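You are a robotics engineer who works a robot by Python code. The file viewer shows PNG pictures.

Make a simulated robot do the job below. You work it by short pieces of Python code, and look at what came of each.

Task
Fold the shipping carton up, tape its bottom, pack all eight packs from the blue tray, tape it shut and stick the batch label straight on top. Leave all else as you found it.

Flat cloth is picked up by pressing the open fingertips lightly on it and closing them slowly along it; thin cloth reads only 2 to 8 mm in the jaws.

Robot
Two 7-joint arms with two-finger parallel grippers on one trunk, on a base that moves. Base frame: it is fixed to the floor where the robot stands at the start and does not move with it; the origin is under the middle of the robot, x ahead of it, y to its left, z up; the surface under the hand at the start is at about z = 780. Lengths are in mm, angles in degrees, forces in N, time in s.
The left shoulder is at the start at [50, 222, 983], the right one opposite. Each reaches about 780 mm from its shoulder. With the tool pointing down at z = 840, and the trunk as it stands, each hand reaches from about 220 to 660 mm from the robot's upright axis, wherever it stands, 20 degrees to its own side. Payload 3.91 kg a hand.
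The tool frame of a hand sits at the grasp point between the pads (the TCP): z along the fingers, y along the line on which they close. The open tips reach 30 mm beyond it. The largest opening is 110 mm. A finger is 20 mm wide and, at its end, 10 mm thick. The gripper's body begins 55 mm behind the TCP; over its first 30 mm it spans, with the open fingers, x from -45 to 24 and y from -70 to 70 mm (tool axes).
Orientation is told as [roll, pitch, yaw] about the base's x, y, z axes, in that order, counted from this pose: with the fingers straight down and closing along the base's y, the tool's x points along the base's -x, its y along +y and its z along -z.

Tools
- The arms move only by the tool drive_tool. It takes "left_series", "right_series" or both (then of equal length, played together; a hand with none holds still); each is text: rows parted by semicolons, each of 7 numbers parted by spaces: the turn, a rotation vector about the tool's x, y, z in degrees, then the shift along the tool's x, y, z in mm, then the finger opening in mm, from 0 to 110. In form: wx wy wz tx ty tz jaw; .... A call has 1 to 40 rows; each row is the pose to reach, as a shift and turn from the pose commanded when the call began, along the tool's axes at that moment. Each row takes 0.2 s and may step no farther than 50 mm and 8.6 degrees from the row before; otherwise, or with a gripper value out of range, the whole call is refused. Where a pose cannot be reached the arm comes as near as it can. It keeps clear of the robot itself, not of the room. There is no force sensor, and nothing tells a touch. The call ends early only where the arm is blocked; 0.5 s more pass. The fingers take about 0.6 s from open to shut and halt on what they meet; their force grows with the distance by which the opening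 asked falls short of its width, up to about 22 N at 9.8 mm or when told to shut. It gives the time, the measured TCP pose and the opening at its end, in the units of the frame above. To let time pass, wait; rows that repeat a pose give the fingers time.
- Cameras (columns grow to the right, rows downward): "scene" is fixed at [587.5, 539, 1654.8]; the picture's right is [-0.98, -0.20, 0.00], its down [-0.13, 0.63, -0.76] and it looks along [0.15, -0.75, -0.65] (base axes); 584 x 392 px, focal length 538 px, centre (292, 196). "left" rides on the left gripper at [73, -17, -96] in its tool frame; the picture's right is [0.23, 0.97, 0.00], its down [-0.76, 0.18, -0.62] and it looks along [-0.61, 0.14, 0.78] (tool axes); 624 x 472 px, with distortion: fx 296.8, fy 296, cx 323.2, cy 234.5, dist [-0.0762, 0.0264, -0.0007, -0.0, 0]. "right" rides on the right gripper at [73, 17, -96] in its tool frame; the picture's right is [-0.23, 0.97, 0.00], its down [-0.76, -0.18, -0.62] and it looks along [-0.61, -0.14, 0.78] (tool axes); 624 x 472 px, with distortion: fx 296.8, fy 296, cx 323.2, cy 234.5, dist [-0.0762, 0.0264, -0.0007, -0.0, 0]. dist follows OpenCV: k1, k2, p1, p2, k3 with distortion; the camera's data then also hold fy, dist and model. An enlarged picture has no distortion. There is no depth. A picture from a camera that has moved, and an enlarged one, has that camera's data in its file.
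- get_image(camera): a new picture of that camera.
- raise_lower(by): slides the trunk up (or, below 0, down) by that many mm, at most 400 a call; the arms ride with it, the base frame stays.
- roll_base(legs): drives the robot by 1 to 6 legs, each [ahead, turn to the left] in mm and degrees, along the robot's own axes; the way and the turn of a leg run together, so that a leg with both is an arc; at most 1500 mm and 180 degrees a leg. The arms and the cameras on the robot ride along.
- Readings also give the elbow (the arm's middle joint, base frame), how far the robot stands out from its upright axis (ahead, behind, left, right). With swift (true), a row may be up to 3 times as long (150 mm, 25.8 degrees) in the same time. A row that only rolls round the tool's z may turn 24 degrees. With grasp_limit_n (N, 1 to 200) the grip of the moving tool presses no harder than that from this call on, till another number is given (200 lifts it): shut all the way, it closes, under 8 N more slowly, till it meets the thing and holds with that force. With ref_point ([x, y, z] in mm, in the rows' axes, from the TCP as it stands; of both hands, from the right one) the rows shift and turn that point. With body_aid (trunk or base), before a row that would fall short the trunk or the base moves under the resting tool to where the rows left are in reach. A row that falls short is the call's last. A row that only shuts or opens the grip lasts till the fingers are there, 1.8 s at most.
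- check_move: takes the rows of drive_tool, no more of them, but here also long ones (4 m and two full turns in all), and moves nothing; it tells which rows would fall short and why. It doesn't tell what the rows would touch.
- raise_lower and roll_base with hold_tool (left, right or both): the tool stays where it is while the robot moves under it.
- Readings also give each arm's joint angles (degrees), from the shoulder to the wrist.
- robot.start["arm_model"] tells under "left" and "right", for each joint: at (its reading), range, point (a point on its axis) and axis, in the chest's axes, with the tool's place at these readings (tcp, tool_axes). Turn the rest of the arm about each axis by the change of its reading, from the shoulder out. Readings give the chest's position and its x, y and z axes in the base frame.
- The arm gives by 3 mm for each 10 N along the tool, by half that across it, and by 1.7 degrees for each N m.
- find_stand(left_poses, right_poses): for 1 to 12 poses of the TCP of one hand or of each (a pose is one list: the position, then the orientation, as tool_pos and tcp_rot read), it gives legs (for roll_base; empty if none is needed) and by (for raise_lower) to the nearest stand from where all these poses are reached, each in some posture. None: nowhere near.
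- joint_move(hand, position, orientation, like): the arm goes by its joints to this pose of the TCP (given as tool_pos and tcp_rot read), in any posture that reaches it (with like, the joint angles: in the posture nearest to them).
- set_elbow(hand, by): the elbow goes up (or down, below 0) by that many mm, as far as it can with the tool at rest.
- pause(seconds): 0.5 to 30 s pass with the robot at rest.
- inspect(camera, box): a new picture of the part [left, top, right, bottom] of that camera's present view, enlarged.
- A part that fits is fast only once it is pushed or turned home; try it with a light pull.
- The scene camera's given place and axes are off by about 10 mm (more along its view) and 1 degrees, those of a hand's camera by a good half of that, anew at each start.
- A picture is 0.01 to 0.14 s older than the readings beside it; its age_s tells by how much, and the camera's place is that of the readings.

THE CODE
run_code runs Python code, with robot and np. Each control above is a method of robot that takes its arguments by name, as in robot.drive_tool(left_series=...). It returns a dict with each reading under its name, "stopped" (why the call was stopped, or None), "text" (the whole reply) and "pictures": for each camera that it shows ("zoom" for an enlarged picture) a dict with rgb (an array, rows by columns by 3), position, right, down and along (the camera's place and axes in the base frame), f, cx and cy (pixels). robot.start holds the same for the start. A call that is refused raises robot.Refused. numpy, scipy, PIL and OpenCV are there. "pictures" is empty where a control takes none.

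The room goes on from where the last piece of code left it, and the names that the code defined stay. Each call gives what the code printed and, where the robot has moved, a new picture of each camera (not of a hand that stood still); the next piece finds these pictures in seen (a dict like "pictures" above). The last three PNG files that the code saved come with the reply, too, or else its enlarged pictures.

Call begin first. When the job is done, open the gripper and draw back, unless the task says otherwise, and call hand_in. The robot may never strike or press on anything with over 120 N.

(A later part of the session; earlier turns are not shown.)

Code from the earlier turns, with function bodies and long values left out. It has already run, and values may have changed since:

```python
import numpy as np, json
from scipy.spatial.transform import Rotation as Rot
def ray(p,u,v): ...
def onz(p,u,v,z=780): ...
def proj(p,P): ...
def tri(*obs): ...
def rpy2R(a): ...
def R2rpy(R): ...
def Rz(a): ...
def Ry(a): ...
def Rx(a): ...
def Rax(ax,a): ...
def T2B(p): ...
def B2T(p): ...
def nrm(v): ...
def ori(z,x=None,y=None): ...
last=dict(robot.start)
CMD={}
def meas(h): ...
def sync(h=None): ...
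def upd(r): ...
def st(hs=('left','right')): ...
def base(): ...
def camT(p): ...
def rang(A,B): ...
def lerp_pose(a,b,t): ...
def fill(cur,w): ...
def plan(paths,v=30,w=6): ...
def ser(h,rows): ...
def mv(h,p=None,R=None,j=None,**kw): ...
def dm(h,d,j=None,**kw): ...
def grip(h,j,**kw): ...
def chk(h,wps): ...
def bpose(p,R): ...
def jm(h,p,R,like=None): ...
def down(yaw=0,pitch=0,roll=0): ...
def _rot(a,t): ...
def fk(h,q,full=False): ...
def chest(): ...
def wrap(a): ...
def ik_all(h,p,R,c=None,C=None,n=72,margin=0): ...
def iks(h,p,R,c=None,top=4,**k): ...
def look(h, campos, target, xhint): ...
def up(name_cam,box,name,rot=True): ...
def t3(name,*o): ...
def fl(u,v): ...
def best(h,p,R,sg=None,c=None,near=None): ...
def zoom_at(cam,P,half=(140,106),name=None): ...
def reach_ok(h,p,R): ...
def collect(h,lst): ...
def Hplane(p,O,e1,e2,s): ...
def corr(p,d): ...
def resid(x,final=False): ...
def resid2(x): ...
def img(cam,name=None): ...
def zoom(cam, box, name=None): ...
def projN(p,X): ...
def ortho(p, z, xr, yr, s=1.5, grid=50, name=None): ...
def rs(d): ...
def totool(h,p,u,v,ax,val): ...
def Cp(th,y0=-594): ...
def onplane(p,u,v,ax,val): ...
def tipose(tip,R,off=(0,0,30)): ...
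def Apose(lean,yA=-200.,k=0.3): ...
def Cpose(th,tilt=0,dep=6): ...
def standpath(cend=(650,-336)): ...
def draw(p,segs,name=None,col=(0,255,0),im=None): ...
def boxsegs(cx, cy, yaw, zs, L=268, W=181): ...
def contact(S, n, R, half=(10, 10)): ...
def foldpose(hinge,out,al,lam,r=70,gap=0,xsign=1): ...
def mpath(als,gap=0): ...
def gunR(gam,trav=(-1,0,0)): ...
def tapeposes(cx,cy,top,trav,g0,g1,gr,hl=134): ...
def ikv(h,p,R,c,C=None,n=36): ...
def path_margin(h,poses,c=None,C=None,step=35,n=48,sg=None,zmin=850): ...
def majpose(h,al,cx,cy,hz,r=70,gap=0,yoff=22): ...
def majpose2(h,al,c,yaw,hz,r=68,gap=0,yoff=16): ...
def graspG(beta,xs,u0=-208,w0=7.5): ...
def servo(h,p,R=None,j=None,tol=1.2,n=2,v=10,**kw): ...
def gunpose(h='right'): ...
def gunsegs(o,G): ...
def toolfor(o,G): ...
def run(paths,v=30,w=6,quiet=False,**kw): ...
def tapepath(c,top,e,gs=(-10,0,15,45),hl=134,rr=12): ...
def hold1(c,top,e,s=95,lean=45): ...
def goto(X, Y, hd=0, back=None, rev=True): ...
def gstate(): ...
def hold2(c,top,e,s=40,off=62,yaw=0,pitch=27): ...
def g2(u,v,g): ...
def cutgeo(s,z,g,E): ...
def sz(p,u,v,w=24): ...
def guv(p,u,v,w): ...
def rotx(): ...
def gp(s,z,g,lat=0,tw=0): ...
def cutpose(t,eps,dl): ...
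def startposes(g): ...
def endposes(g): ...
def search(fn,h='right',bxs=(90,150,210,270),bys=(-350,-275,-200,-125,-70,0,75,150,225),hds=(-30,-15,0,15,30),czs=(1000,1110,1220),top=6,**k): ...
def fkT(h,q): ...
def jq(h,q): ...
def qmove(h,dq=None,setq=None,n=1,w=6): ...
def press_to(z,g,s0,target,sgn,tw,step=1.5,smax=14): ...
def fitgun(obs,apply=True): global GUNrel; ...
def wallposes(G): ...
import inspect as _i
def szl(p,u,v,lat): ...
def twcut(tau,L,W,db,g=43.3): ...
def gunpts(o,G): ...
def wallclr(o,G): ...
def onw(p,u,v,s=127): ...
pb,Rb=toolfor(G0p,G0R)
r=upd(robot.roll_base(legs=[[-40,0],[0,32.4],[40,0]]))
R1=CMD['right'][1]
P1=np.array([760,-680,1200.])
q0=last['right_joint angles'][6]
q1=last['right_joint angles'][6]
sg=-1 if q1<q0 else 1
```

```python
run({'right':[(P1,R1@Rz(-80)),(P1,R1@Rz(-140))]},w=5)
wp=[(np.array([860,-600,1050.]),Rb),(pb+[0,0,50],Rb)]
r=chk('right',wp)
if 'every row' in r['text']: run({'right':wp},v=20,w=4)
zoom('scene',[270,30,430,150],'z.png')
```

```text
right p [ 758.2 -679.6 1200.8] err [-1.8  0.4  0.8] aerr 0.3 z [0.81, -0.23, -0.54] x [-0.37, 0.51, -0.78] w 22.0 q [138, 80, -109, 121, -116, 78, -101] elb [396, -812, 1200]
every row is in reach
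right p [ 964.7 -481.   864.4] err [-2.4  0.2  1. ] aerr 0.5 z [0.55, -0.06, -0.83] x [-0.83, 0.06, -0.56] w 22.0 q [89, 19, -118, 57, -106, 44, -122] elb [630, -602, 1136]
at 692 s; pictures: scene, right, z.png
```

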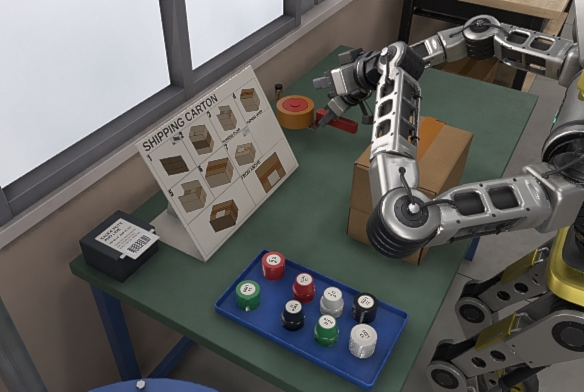

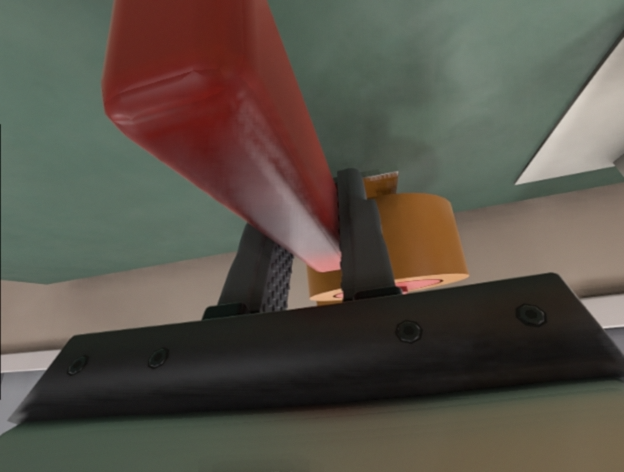

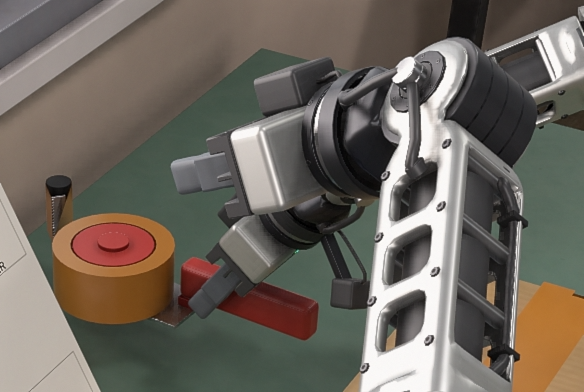

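```python
run({'right':[(pb+[0,0,8],Rb)]},v=8)
run({'right':[(pb+[0,0,0.5],Rb)]},v=2)
run({'right':[(None,None,j) for j in (18,22,26,32,45,60)]})
zoom('scene',[270,60,390,160],'z.png')
run({'right':[(pb-Rb[:,2]*50+[0,0,30],Rb,60),(np.array([860,-600,1050.]),Rb,60)]},v=20)
zoom('scene',[270,60,390,160],'z2.png')
```

```text
right p [ 967.  -481.6  822.6] err [-0.1 -0.4  1.2] aerr 0.1 z [0.55, -0.06, -0.83] x [-0.83, 0.06, -0.55] w 22.0 q [84, 17, -118, 50, -107, 40, -123] elb [630, -590, 1108]
right p [ 966.3 -481.2  817.5] err [-0.7  0.   3.6] aerr 0.7 z [0.56, -0.06, -0.83] x [-0.82, 0.06, -0.56] w 22.0 q [83, 17, -119, 51, -108, 38, -121] elb [630, -591, 1102]
right p [ 965.2 -481.7  815.1] err [-1.8 -0.4  1.2] aerr 0.2 z [0.55, -0.06, -0.83] x [-0.83, 0.06, -0.56] w 59.6 q [83, 16, -119, 50, -108, 39, -122] elb [630, -587, 1104]
right p [ 858.6 -599.9 1051.2] err [-1.4  0.1  1.2] aerr 0.3 z [0.55, -0.06, -0.83] x [-0.83, 0.06, -0.56] w 59.6 q [120, 54, -120, 97, -100, 60, -129] elb [517, -749, 1237]
at 701 s; pictures: scene, right, z.png, z2.png
```

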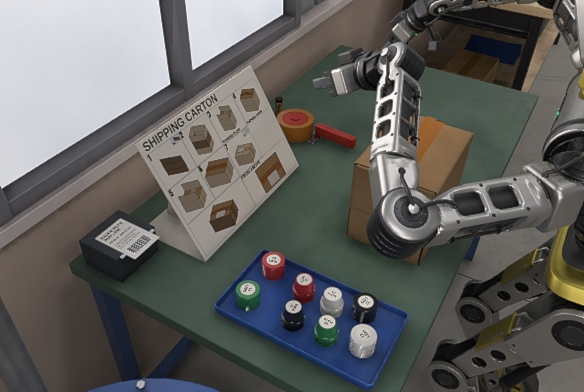

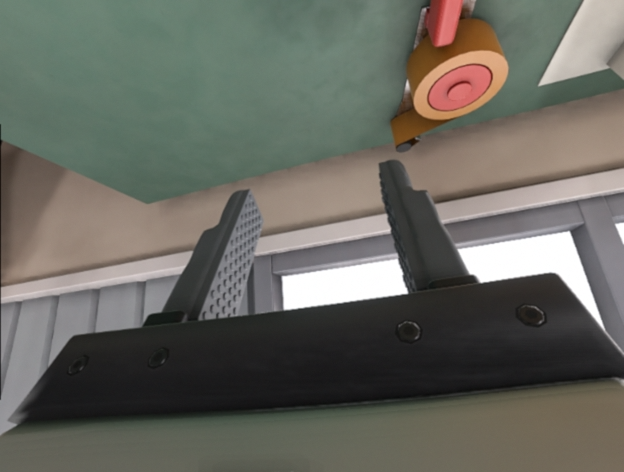

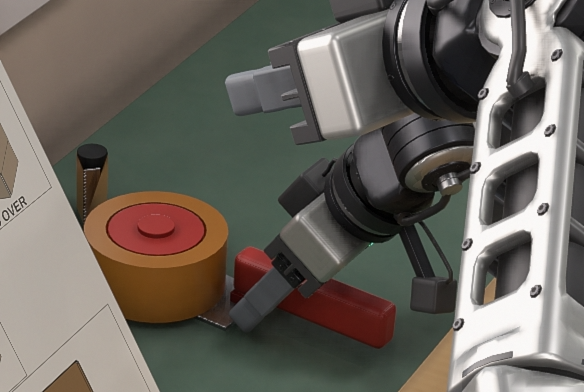

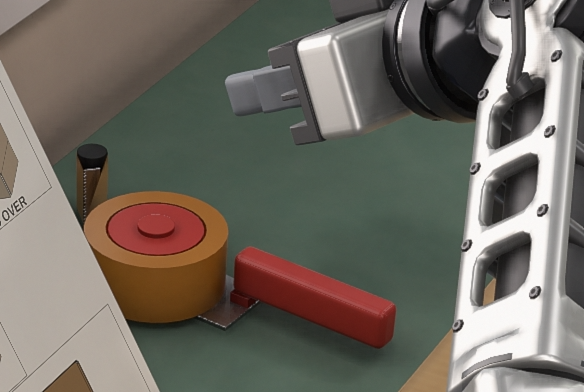

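```python
PICK2=(pb+[0,0,0.5],Rb.copy()); GUNPIC=zoom('scene',[270,60,390,160])
def clampose(h,c,ang,hl,yaw=0):
    # c: point on the roll axis; ang: roll about +Y; hl: half length to fingertips
    s=1 if h=='left' else -1
    R=Rz(yaw)@Ry(ang)@ori((0,-s,0),x=(0,0,-1))
    return np.array(c,float)-R[:,2]*(hl+30),R
def flipposes(h,Y,dirn,X=648):
    P_=[clampose(h,(X,Y,908),0,134)]+[clampose(h,(X,Y,z),dirn*a,134) for a,z in [(0,950),(30,970),(60,970),(90,960),(120,940),(150,920),(180,900),(180,865)]]
    return P_
res=[]
for bx in (150,220,294):
  for by in (-299,-380,-450):
    for cz in (950,1020,1090,1147):
      for dirn in (1,-1):
        c=np.array([bx,by,cz],float)
        ml,ql=path_margin('left',flipposes('left',-450,dirn),c,np.eye(3),step=50,n=36,zmin=900)
        mr,qr=path_margin('right',flipposes('right',-450,dirn),c,np.eye(3),step=50,n=36,zmin=900)
        if min(ml,mr)>0: res.append((round(min(ml,mr)),round(ml),round(mr),bx,by,cz,dirn))
for x in sorted(res)[::-1][:25]: print(x)
```

```text
(50, 50, 50, 150, -450, 950, -1)
(47, 47, 47, 220, -450, 1147, -1)
(47, 47, 47, 220, -450, 1090, -1)
(47, 47, 47, 150, -450, 1020, -1)
(43, 43, 43, 220, -450, 1020, -1)
(43, 43, 43, 150, -450, 1090, -1)
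(42, 42, 42, 220, -450, 950, -1)
(39, 42, 39, 220, -380, 1090, -1)
(38, 53, 38, 150, -380, 950, -1)
(38, 38, 43, 220, -380, 1020, -1)
(37, 37, 44, 220, -380, 950, -1)
(37, 37, 37, 150, -450, 1147, -1)
(36, 36, 36, 294, -450, 1147, -1)
(35, 57, 35, 150, -380, 1020, -1)
(35, 48, 35, 220, -380, 1147, -1)
(33, 33, 33, 294, -450, 1147, 1)
(31, 53, 31, 150, -380, 1090, -1)
(31, 31, 42, 294, -380, 1147, -1)
(31, 31, 31, 220, -450, 1147, 1)
(30, 30, 30, 294, -450, 1090, -1)
(29, 36, 29, 220, -299, 950, -1)
(28, 28, 28, 150, -450, 1147, 1)
(27, 37, 27, 220, -299, 1020, -1)
(27, 30, 27, 294, -299, 1147, -1)
(26, 30, 26, 294, -380, 1147, 1)
at 701 s; pictures: 785_zoom.png
```

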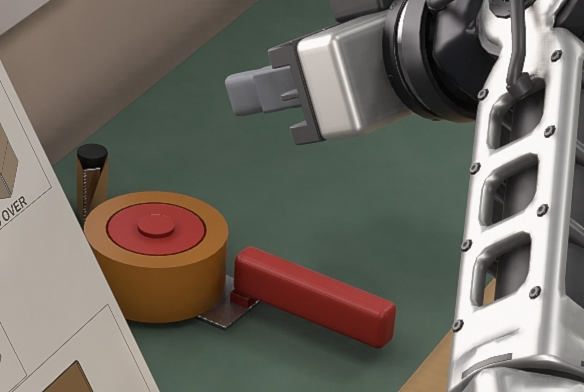

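```python
run({'right':[(np.array([760,-680,1150.]),Rb,60)]},v=30,quiet=True)
r=upd(robot.roll_base(legs=[[-30,0],[0,25],[-190,0],[0,-25.3],[125,0]])); sync(); base(); print(r['stopped'])
ps=zoom('scene',[330,95,500,275],'z.png')
```

```text
base T [ 213.8 -382.2] hd 0.1 chest [ 211.  -381.  1151.7] trunk [-394.0, 88.0] out [553.0, 293.0, 513.0, 569.0] t 708.4
None
at 708 s; pictures: scene, right, left, z.png
```

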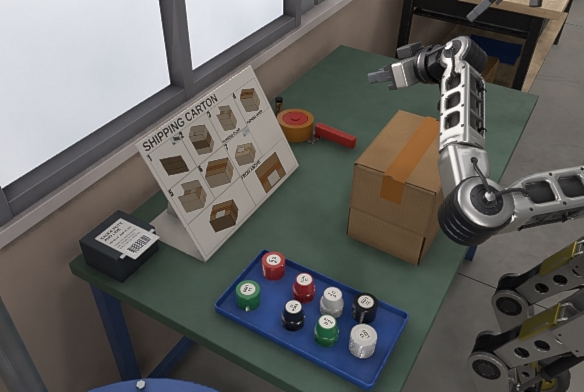

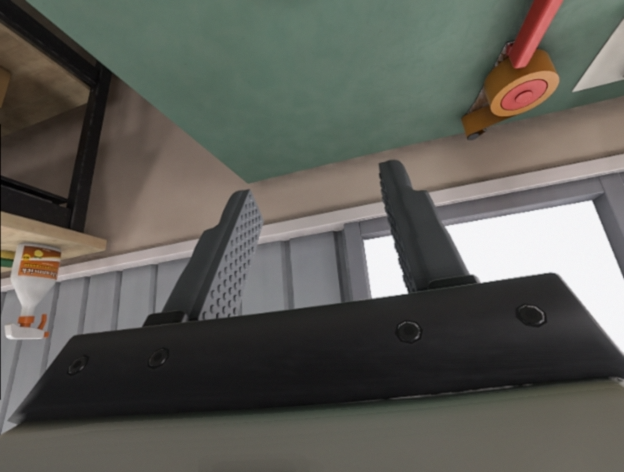

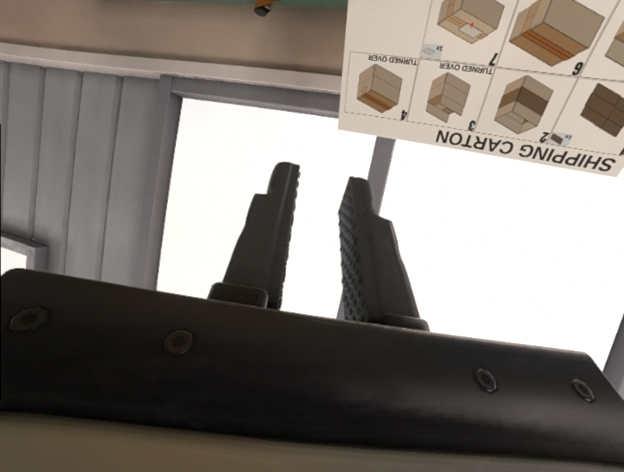

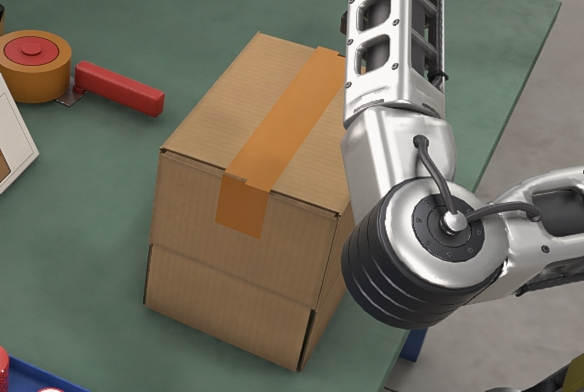

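```python
for nm,uv,z in [('far-left top',(161,150),993),('near-left top',(341,214),993),('far-right top',(260,33),993),('far-left bot',(146,303),780),('near-left bot',(300,371),780)]:
    print(nm,onz(ps,*uv,z))
c,C=chest()
for h in ('left','right'):
    P_=[clampose(h,(648,-280,1100),0,190),clampose(h,(648,-280,950),0,134),clampose(h,(648,-360,950),0,134)]+flipposes(h,-450,-1)
    m,q=path_margin(h,P_,c,C,step=45,n=48,zmin=900); print(h,m); print(np.round(q).astype(int))
st()
```

```text
far-left top [ 738.1 -147.7  993. ]
near-left top [ 554.8 -146.   993. ]
far-right top [ 740.8 -407.6  993. ]
far-left bot [ 739.2 -155.1  780. ]
near-left bot [ 558.4 -148.   780. ]
left 27.20015593785909
[[  83   74  -91   76    0   88   82]
 [  71   63 -103   73    6   81   58]
 [  77   59 -111   84   11   67   54]
 [  73   47 -114   84   19   57   45]
 [  80   50 -115   90   20   54   48]
 [  75   53 -105   93   11   52   27]
 [  67   54  -92   93    2   51    4]
 [  57   53  -80   92   -8   52  -21]
 [  47   50  -69   89  -17   54  -46]
 [  33   43  -49   86  -34   60  -68]
 [  21   30  -26   83  -55   72  -89]
 [  21   28  -28   76  -54   73  -96]]
right 34.24663607840938
[[  64   61  -67  102  -14   51   94]
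 [  48   47  -69   92  -19   49   76]
 [  47   56  -68   88  -14   60   72]
 [  55   59  -85   72   -2   77   59]
 [  59   63  -86   78   -2   75   64]
 [  73   65 -102   81    5   74   31]
 [  73   65 -102   81    5   74    1]
 [  72   64 -101   80    5   75  -30]
 [  68   62 -100   77    5   76  -62]
 [  56   60  -85   74   -2   77  -89]
 [  54   58  -85   70   -2   78 -122]
 [  51   54  -86   63   -3   81 -125]]
left p [ 727.7 -231.3 1169.5] err [0. 0. 0.] aerr 0.0 z [0.81, -0.29, -0.5] x [-0.47, 0.17, -0.86] w 20.5 q [87, 52, -63, 118, 57, -71, 47] elb [462, 63, 1152]
right p [ 677.3 -760.2 1152.2] err [0. 0. 0.] aerr 0.0 z [0.55, -0.06, -0.83] x [-0.83, 0.06, -0.56] w 59.6 q [137, 75, -113, 108, -93, 81, -143] elb [335, -886, 1217]
at 708 s; pictures: none, as the robot has not moved
```

```python
for h,like in (('left',[90,80,-90,76,0,88,82]),('right',[75,65,-67,102,-14,51,94])):
    p,R=clampose(h,(648,-279,1170),0,225)
    o=ikv(h,p,R,*chest(),72); Q,M,E=o; i=np.argmin(np.abs(Q-like).sum(1)-M*0.5); print(np.round(Q[i]),M[i])
    try: jm(h,p,R,like=Q[i])
    except Exception as e: print(h,e)
```

```text
[ 89.  73. -85.  69.  -1.  95.  94.] 20.190401297429162
code6:51: UserWarning: Gimbal lock detected. Setting third angle to zero since it is not possible to uniquely determine all angles.
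  P,O=bpose(p,R); kw={} if like is None else {'like':[float(x) for x in like]}
left p [ 648.3  -24.  1170.3] err [0.3 0.  0.3] aerr 0.4 z [0.01, -1.0, -0.0] x [-0.01, 0.0, -1.0] w 20.5 q [93, 74, -90, 69, 0, 95, 93] elb [360, 122, 1154]
[ 78.  66. -71. 101.  -9.  56. 101.] 42.83130164649492
right p [ 649.  -532.6 1169.9] err [ 1.   1.4 -0.1] aerr 0.1 z [-0.0, 1.0, -0.0] x [-0.0, -0.0, -1.0] w 59.6 q [117, 64, -121, 101, 15, 57, 80] elb [400, -863, 1209]
at 717 s; pictures: scene, right, left
```

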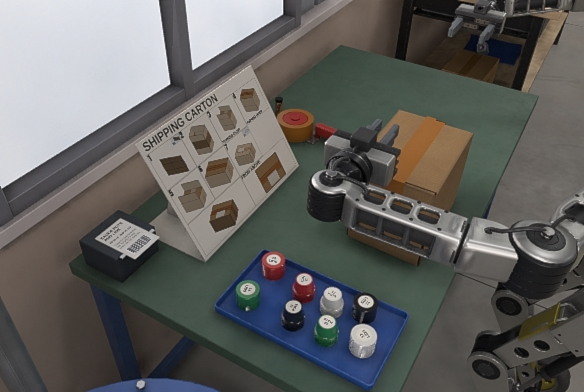

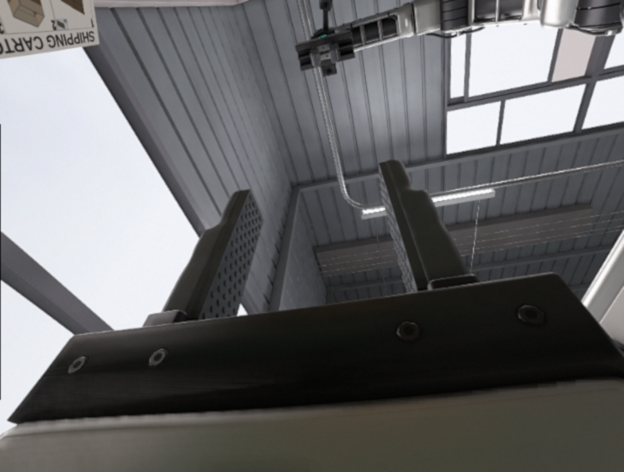

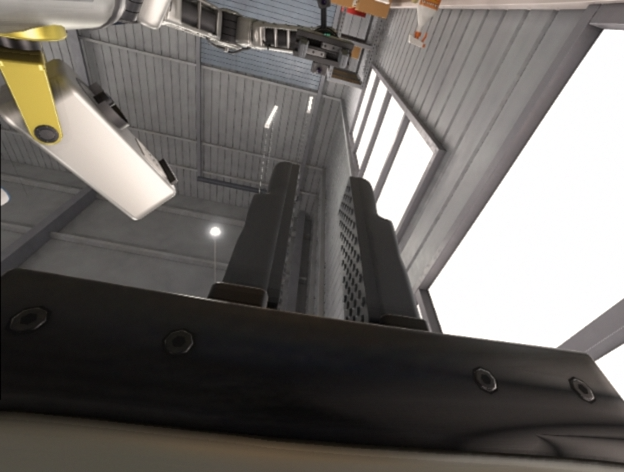

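```python
run({'left':[(None,None,110)]*2,'right':[(None,None,110)]*2},quiet=True)
run({'left':[clampose('left',(648,-279,1060),0,225)+(110,)],'right':[clampose('right',(648,-279,1170),0,225)+(110,)]},v=25,quiet=True)
pa=zoom('left',[240,0,440,150],'z.png')
pb2=zoom('scene',[280,130,440,270],'z2.png'); st()
```

```text
left p [ 649.   -25.4 1059.4] err [ 1.  -1.4 -0.6] aerr 0.3 z [0.0, -1.0, 0.0] x [-0.0, -0.0, -1.0] w 110.0 q [79, 71, -93, 66, 1, 95, 76] elb [375, 118, 1127]
right p [ 649.1 -532.6 1170. ] err [1.1 1.4 0. ] aerr 0.2 z [-0.0, 1.0, -0.0] x [-0.0, -0.0, -1.0] w 109.9 q [117, 64, -121, 101, 15, 57, 80] elb [400, -863, 1209]
at 720 s; pictures: scene, right, left, z.png, z2.png
```

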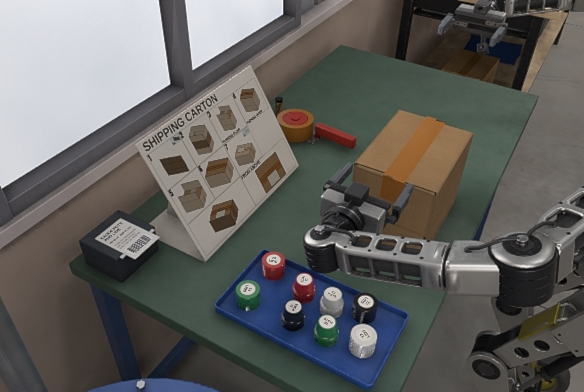

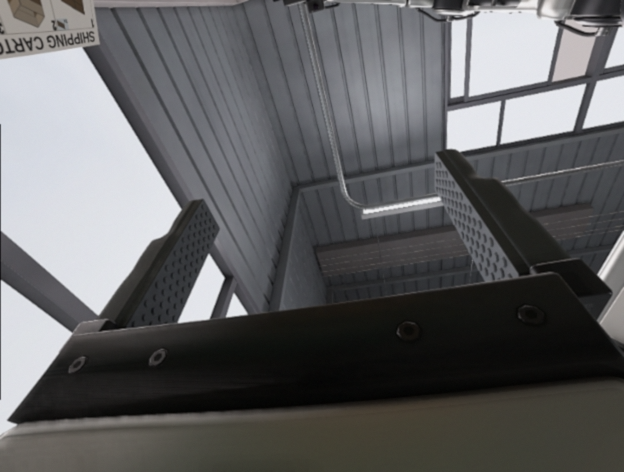

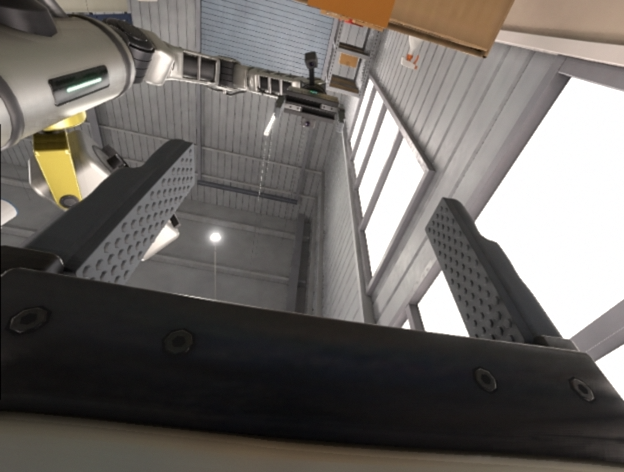

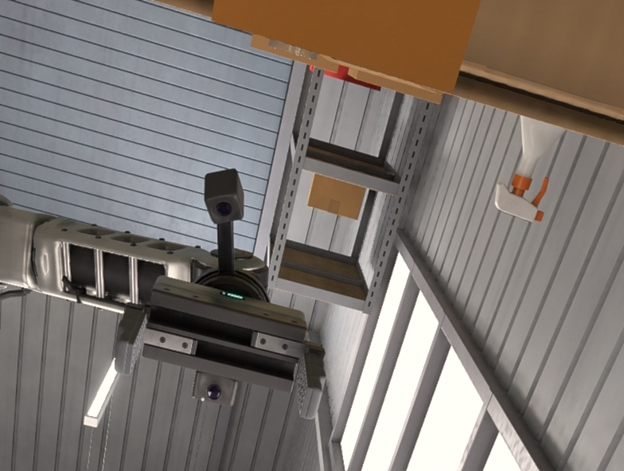

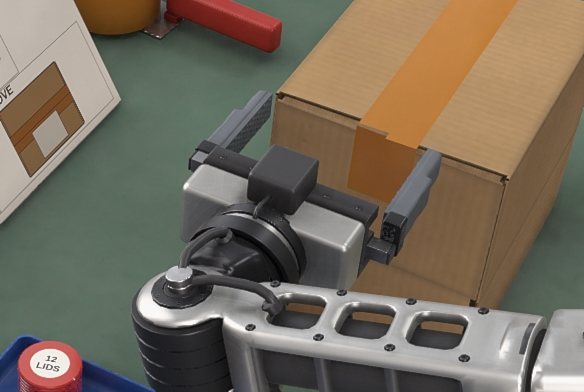

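```python
p,R=meas('right'); W_=p-R[:,2]*189.8
for dz in (0,-40,-60,-80): print(dz,projN(pa,np.array([W_+[0,0,dz],W_+[0,45,dz]])).round())
p,R=meas('left'); W_=p-R[:,2]*189.8
sc=img('scene')
for dz in (40,0,-40,-60,-80): print(dz,projN(sc,np.array([W_+[0,0,dz],W_+[0,40,dz]])).round())
for h in ('left','right'):
    chk(h,[clampose(h,(648,-279,950),0,170),clampose(h,(648,-279,950),0,128),clampose(h,(648,-450,955),0,128),clampose(h,(648,-450,908),0,128),clampose(h,(648,-450,970),-30,128),clampose(h,(648,-450,960),-90,128),clampose(h,(648,-450,920),-150,128)])
```

```text
0 [[230. 295.]
 [228. 309.]]
-40 [[240. 243.]
 [239. 255.]]
-60 [[246. 215.]
 [245. 226.]]
-80 [[252. 187.]
 [251. 196.]]
40 [[325. 228.]
 [312. 244.]]
0 [[324. 246.]
 [312. 262.]]
-40 [[323. 264.]
 [311. 279.]]
-60 [[322. 272.]
 [310. 287.]]
-80 [[321. 280.]
 [310. 296.]]
every row is in reach
every row is in reach
at 720 s; pictures: scene
```

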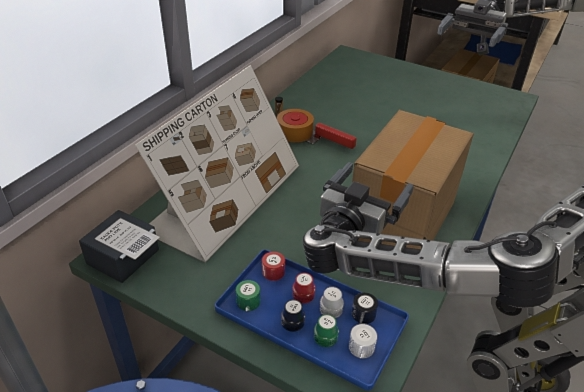

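```python
YC=-279
def both(c,ang,hl,yaw=0,j=110): return {h:clampose(h,c,ang,hl,yaw)+(j,) for h in ('left','right')}
def runb(L,**k): return run({h:[x[h] for x in L] for h in ('left','right')},**k)
def gap():
    a=meas('left')[0]; b=meas('right')[0]; print('half %.1f'%(np.linalg.norm(a-b)/2-30),'mid',(a+b)/2,'errL',a-CMD['left'][0],'errR',b-CMD['right'][0])
runb([both((647.5,YC,1040),0,160,-1),both((647.5,YC,950),0,152,-1)],v=20,quiet=True)
runb([both((647.5,YC,931),0,143,-1)],v=6,quiet=True); gap()
zoom('scene',[280,95,500,290],'z2.png')
```

```text
half 143.6 mid [ 647.6 -278.2  931.2] errL [ 0.6  1.4 -0.5] errR [-0.4  0.2  0.9]
at 724 s; pictures: scene, right, left, z2.png
```

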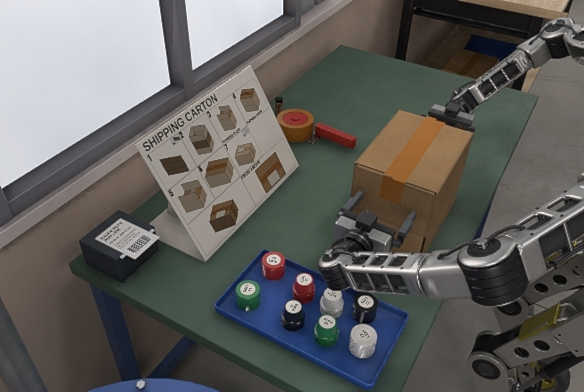

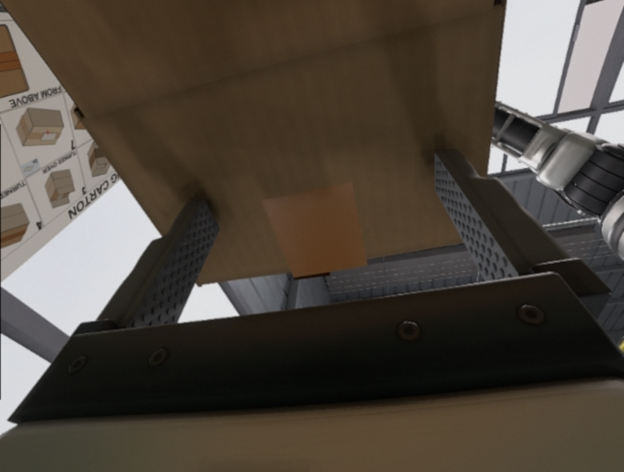

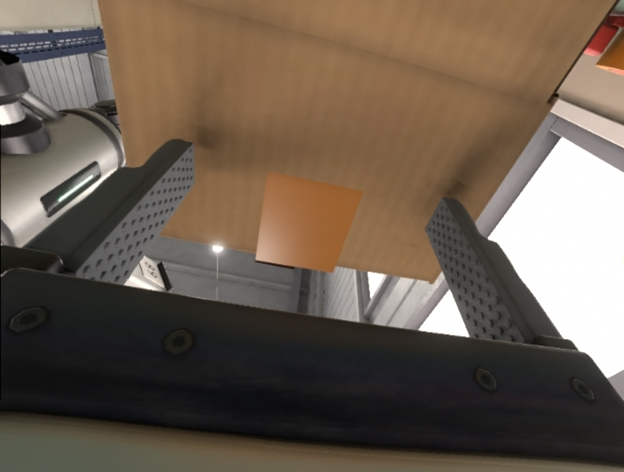

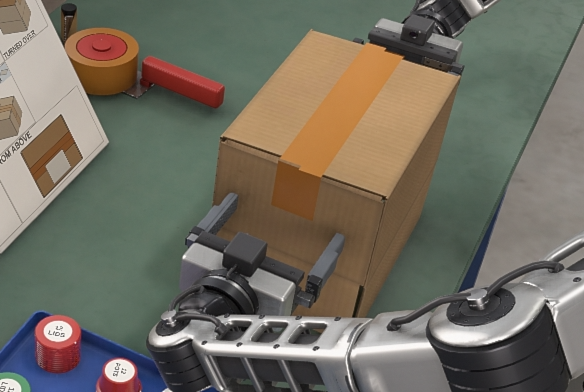

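```python
for hl in (138,135,132,129,126.5):
    runb([both((647.5,YC,931),0,hl,-1)],v=2,quiet=True); print(hl,end=' '); gap()
```

```text
138 half 137.9 mid [ 647.4 -278.9  931.4] errL [ 0.1 -0.1  0.7] errR [-0.3  0.2  0. ]
135 half 134.6 mid [ 647.9 -279.3  930.7] errL [ 1.  -0.7 -0.1] errR [-0.1  0.  -0.5]
132 half 133.4 mid [ 646.6 -278.9  930.8] errL [-1.1  1.5 -0.1] errR [-0.7 -1.3 -0.3]
129 half 133.3 mid [ 646.7 -278.8  930.8] errL [-1.1  4.5 -0.1] errR [-0.5 -4.1 -0.3]
126.5 half 133.7 mid [ 647.1 -278.9  931.4] errL [-1.1  7.3  0. ] errR [ 0.4 -7.1  0.8]
at 727 s; pictures: scene, right, left
```

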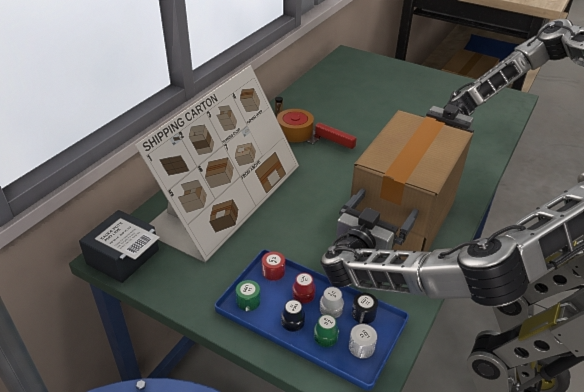

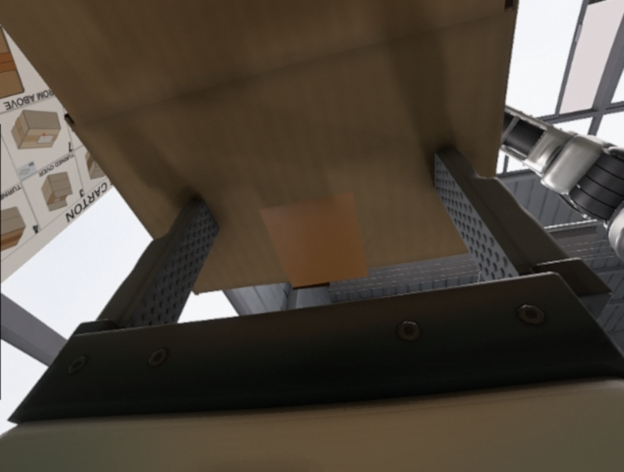

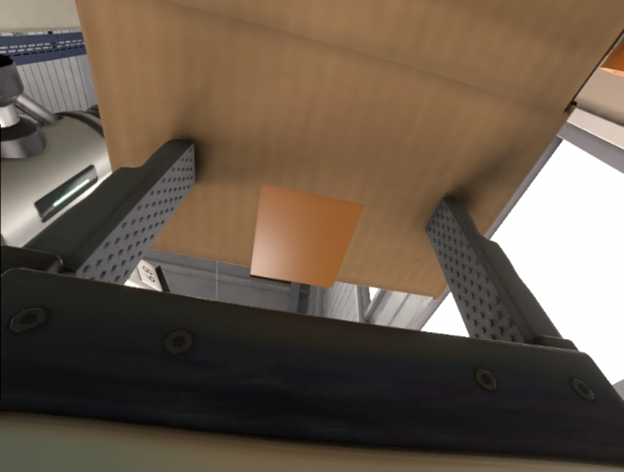

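```python
HL_=128
runb([both((647.5,YC,950),0,HL_,-1)],v=4,quiet=True); gap()
runb([both((647.5,YC,990),0,HL_,-1),both((647.5,-440,990),0,HL_,0)],v=12,quiet=True); gap()
```

```text
half 133.5 mid [ 648.4 -278.5  949.2] errL [ 0.9  5.9 -0.7] errR [ 0.9 -5.  -0.9]
half 133.3 mid [ 649.5 -439.8  989. ] errL [ 2.5  5.6 -0.3] errR [ 1.5 -5.1 -1.7]
at 733 s; pictures: scene, right, left
```

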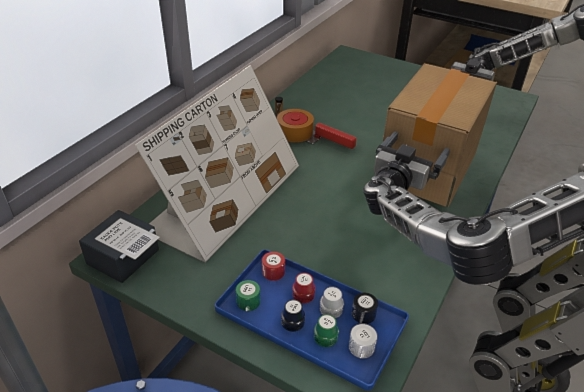

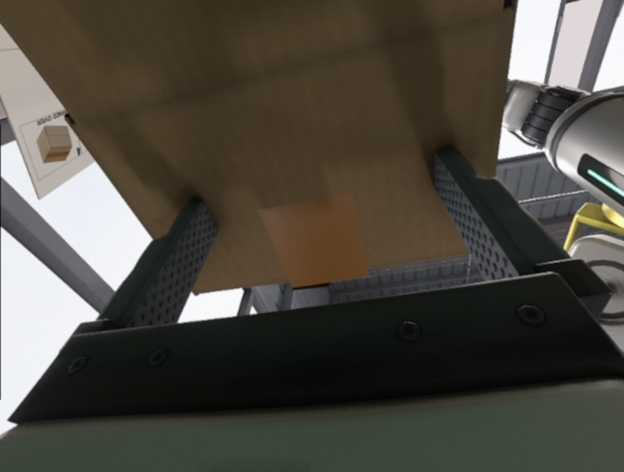

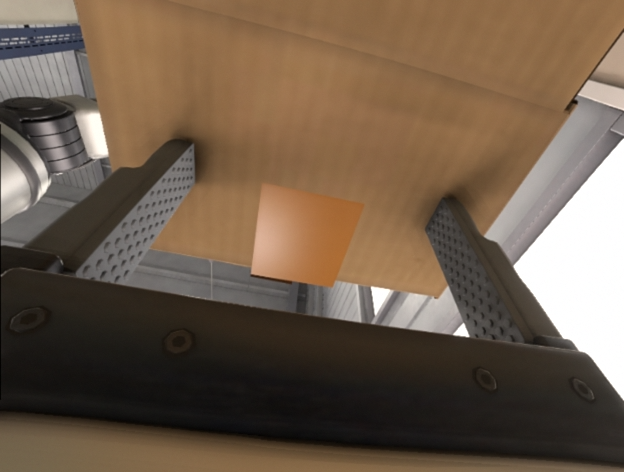

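```python
L=[both((647.5,-440,990),-a,HL_,0) for a in (45,90)]
ok=all('every row' in chk(h,[x[h] for x in L])['text'] for h in ('left','right'))
if ok:
    runb(L,w=4); gap()
    L=[both((647.5,-440,970),-135,HL_,0),both((647.5,-440,900),-180,HL_,0),both((647.5,-440,842),-180,HL_,0)]
    print([chk(h,[x[h] for x in L])['text'] for h in ('left','right')])
```

```text
every row is in reach
every row is in reach
left p [ 650.2 -276.8  989.5] err [ 2.7  5.2 -0.5] aerr 0.2 z [0.0, -1.0, 0.0] x [1.0, 0.0, 0.0] w 110.0 q [54, 54, -73, 93, -12, 53, -15] elb [417, 71, 1054]
right p [ 649.1 -603.2  990.3] err [ 1.6 -5.2  0.3] aerr 0.4 z [0.01, 1.0, -0.0] x [1.0, -0.01, -0.0] w 109.9 q [73, 65, -100, 84, 4, 72, -28] elb [399, -866, 1121]
half 133.2 mid [ 649.6 -440.   989.9] errL [ 2.7  5.2 -0.5] errR [ 1.6 -5.2  0.3]
every row is in reach
every row is in reach
['every row is in reach', 'every row is in reach']
at 738 s; pictures: scene, right, left
```

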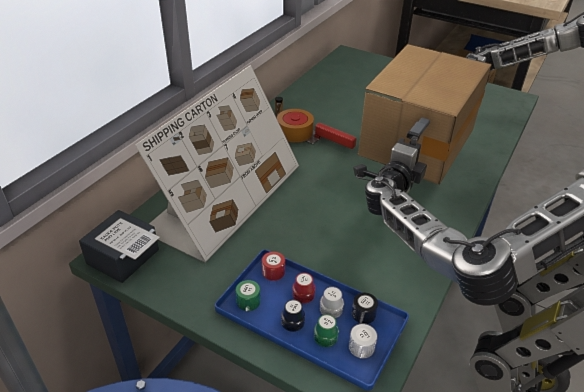

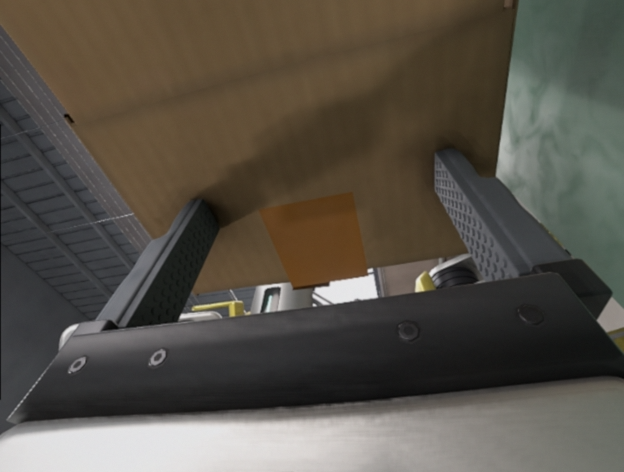

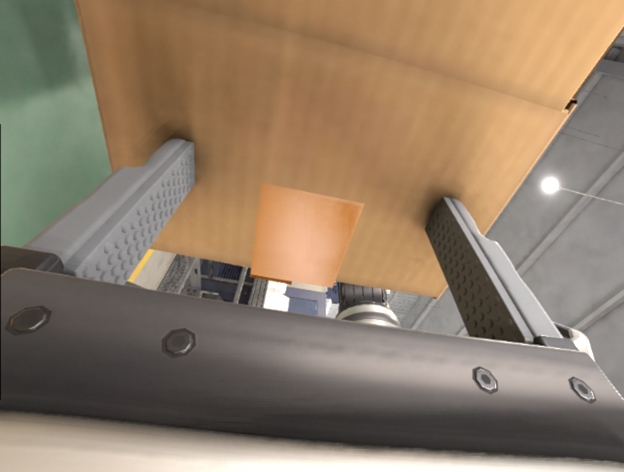

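```python
runb([both((647.5,-440,970),-135,HL_,0),both((647.5,-440,930),-180,HL_,0)],w=4,quiet=True); gap()
runb([both((647.5,-440,858),-180,HL_,0)],v=8); gap()
```

```text
half 133.2 mid [ 648.5 -439.6  930.5] errL [ 1.3  5.6 -0.4] errR [ 0.7 -4.7  1.4]
left p [ 648.9 -277.8  857.5] err [ 1.4  4.2 -0.5] aerr 0.4 z [-0.0, -1.0, -0.01] x [-0.0, -0.01, 1.0] w 110.0 q [32, 38, -54, 72, -31, 66, -110] elb [397, 14, 962]
right p [ 648.1 -603.7  857.5] err [ 0.6 -5.7 -0.5] aerr 0.4 z [0.0, 1.0, -0.01] x [-0.0, 0.01, 1.0] w 109.9 q [49, 51, -85, 61, -3, 80, -127] elb [419, -823, 1031]
half 132.9 mid [ 648.5 -440.8  857.5] errL [ 1.4  4.2 -0.5] errR [ 0.6 -5.7 -0.5]
at 745 s; pictures: scene, right, left
```

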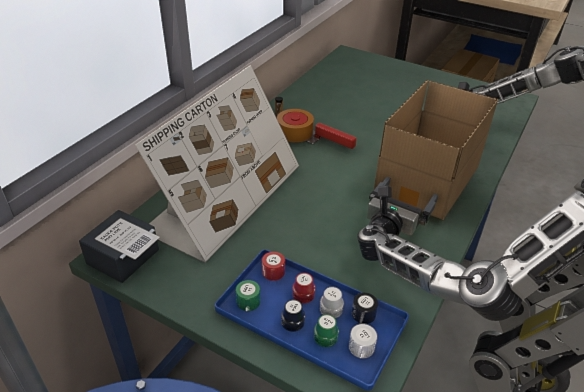

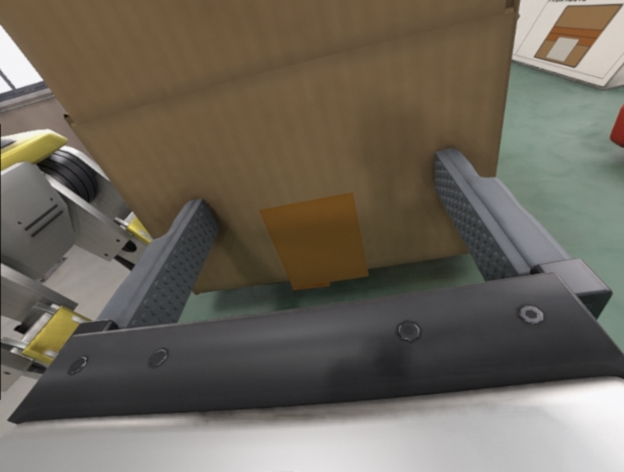

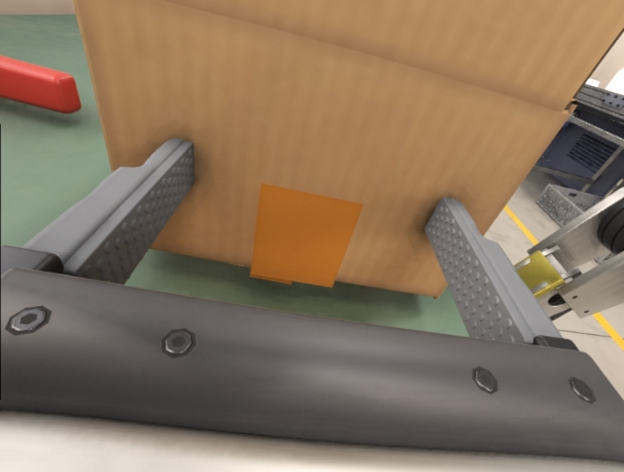

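```python
for z in (848,845,843):
    runb([both((647.5,-440,z),-180,HL_,0)],v=2,quiet=True); gap()
runb([both((647.5,-440,843),-180,140,0)],v=3,quiet=True); gap()
runb([both((647.5,-440,860),-180,165,0),both((647.5,-440,1080),-180,190,0)],v=25)
```

```text
half 134.0 mid [ 648.7 -439.8  847.8] errL [ 1.6  6.2 -0.5] errR [ 0.8 -5.8  0.1]
half 134.4 mid [ 648.8 -440.5  845. ] errL [2.5 5.9 0.1] errR [ 0.1 -6.9 -0.2]
half 133.3 mid [ 649.3 -440.5  842.8] errL [2.5 4.8 0.3] errR [ 1.1 -5.9 -0.6]
half 140.5 mid [ 648.2 -440.5  844. ] errL [ 0.9 -0.   0.9] errR [ 0.5 -1.   1. ]
left p [ 647.4 -220.6 1080.4] err [-0.1 -0.6  0.4] aerr 0.1 z [-0.0, -1.0, -0.0] x [0.0, -0.0, 1.0] w 110.0 q [45, 59, -45, 98, -24, 62, -82] elb [387, 91, 1055]
right p [ 648.7 -660.8 1079.8] err [ 1.2 -0.8 -0.2] aerr 0.2 z [0.0, 1.0, -0.0] x [-0.0, 0.0, 1.0] w 109.9 q [69, 73, -78, 83, -4, 80, -99] elb [366, -881, 1130]
at 752 s; pictures: scene, right, left
```

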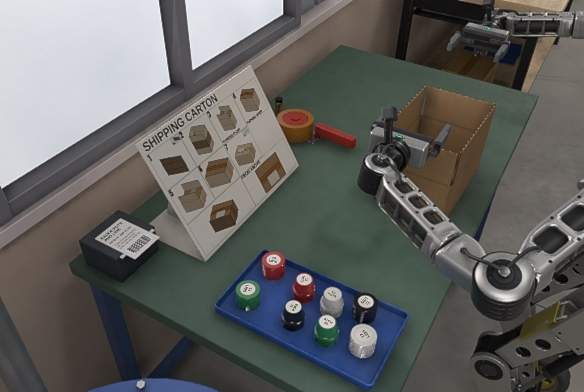

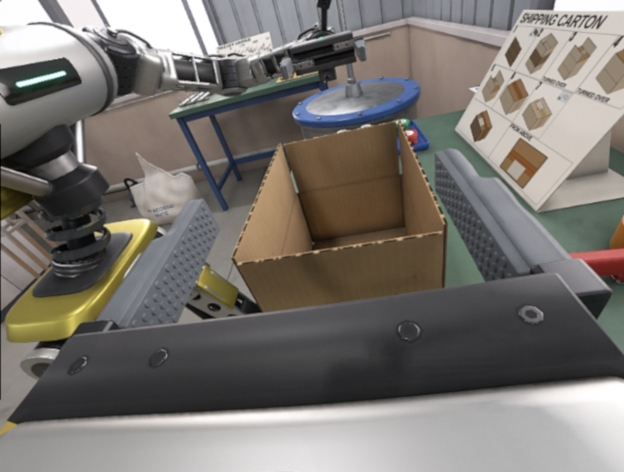

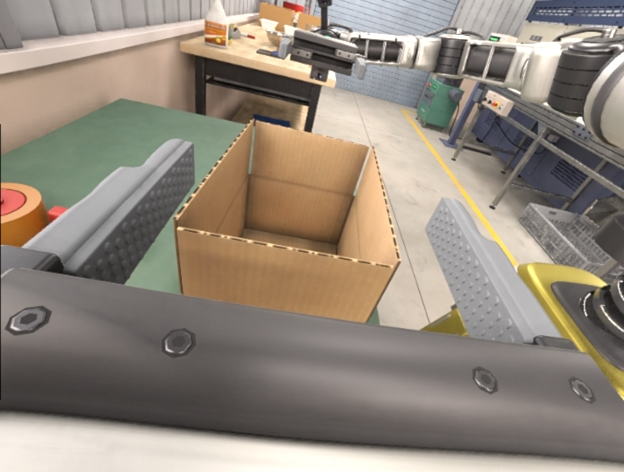

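```python
Rd=down(180)   # camera side?
print(down(0)[:,0],down(180)[:,0])
p,R=look('left',np.array([640,40,1130.]),(690,90,800),(-1,0,0)); print(p,R)
iks('left',p,R)
p2,R2=look('left',np.array([700,0,1130.]),(700,90,800),(0,-1,0)); print(p2,R2)
iks('left',p2,R2)
p3,R3=look('left',np.array([700,130,1130.]),(700,90,800),(0,1,0)); print(p3,R3)
iks('left',p3,R3);
```

```text
[-1.  0.  0.] [ 1. -0.  0.]
[ 674.5   61.9 1015.3] [[-0.9 -0.  -0.3]
 [-0.1  1.   0. ]
 [ 0.3  0.  -0.9]]
left q6 1 n 22 best mg 22 [110, -1, 121, 60, 41, 88, 135] elb [545, -144, 1254]
left q6 -1 n 34 best mg 22 [110, -1, 121, 60, -139, -88, -45] elb [545, -144, 1254]
[ 695.5   47.9 1018.1] [[ 0.  -1.   0.1]
 [-1.  -0.  -0.2]
 [ 0.2 -0.1 -1. ]]
left q6 1 n 46 best mg 34 [108, 69, -108, 77, -71, 81, -82] elb [383, 112, 1196]
left q6 -1 n 44 best mg 34 [108, 69, -108, 77, 109, -81, 98] elb [383, 112, 1196]
[ 704.5   98.8 1012.3] [[ 0.   1.  -0.1]
 [ 0.9  0.   0.4]
 [ 0.4 -0.1 -0.9]]
left q6 1 n 47 best mg 22 [113, 52, -125, 70, -91, 92, 104] elb [446, 66, 1229]
left q6 -1 n 44 best mg 22 [113, 52, -125, 70, 89, -92, -76] elb [446, 66, 1229]
at 752 s; pictures: none, as the robot has not moved
```

```python
mv('left',np.array([647,-100,1120.]),v=30,quiet=True)
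jm('left',p2,R2,like=[108,69,-108,77,109,-81,98])
def rp(Y,z): return clampose('right',(648,Y,z),-180,133.5,0)+(110,)
wp=[rp(-465,900),rp(-450,855),rp(-440,855),rp(-280,855),rp(-300,860),rp(-340,1080)]
r=chk('right',wp)
if 'every row' in r['text']:
    run({'right':wp[:2]},v=20,quiet=True); run({'right':wp[2:3]},v=4,quiet=True); run({'right':wp[3:4]},v=10); run({'right':wp[4:]},v=20)
```

```text
left p [ 696.9   47.9 1018.3] err [ 1.4 -0.   0.2] aerr 0.3 z [0.13, -0.24, -0.96] x [-0.01, -0.97, 0.24] w 110.0 q [101, 69, -98, 77, 106, -84, 98] elb [384, 113, 1184]
every row is in reach
right p [ 648.4 -444.2  855.9] err [ 0.4 -0.7  0.9] aerr 0.2 z [-0.0, 1.0, -0.0] x [-0.0, 0.0, 1.0] w 110.0 q [50, 40, -88, 74, -2, 56, -127] elb [449, -779, 1007]
right p [ 649.2 -503.7 1079.8] err [ 1.2 -0.2 -0.2] aerr 0.2 z [0.0, 1.0, -0.0] x [-0.0, 0.0, 1.0] w 110.0 q [74, 62, -84, 101, -4, 52, -99] elb [412, -859, 1118]
at 768 s; pictures: scene, right, left
```

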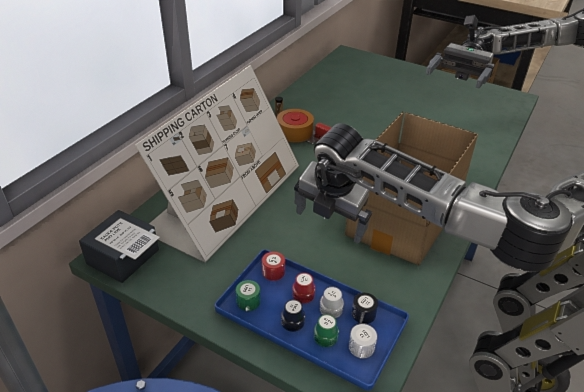

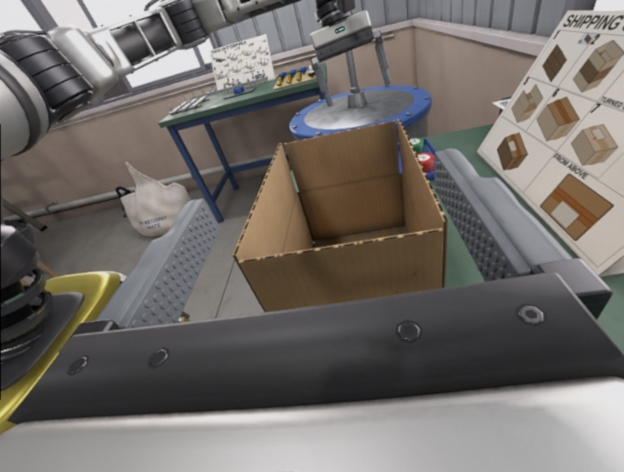

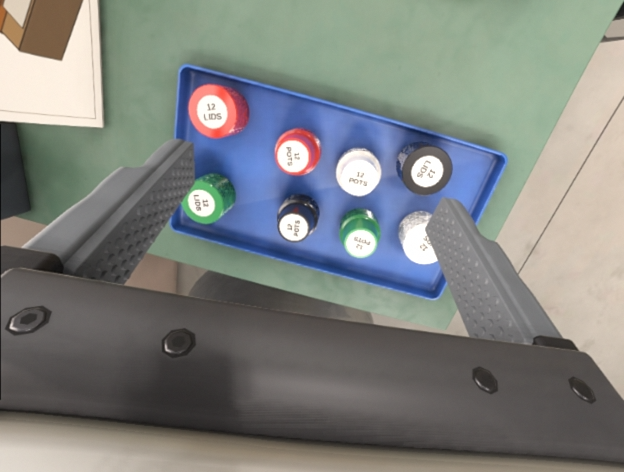

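```python
mv('left',CMD['left'][0]+[0,25,0],Rz(0)@CMD['left'][1],quiet=True)
pl=zoom('left',[160,30,520,300],'z.png')
ps=zoom('scene',[205,240,415,390],'z2.png')
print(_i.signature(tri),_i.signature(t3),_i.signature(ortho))
```

```text
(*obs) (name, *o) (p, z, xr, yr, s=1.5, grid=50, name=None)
at 769 s; pictures: scene, right, left, z.png, z2.png
```

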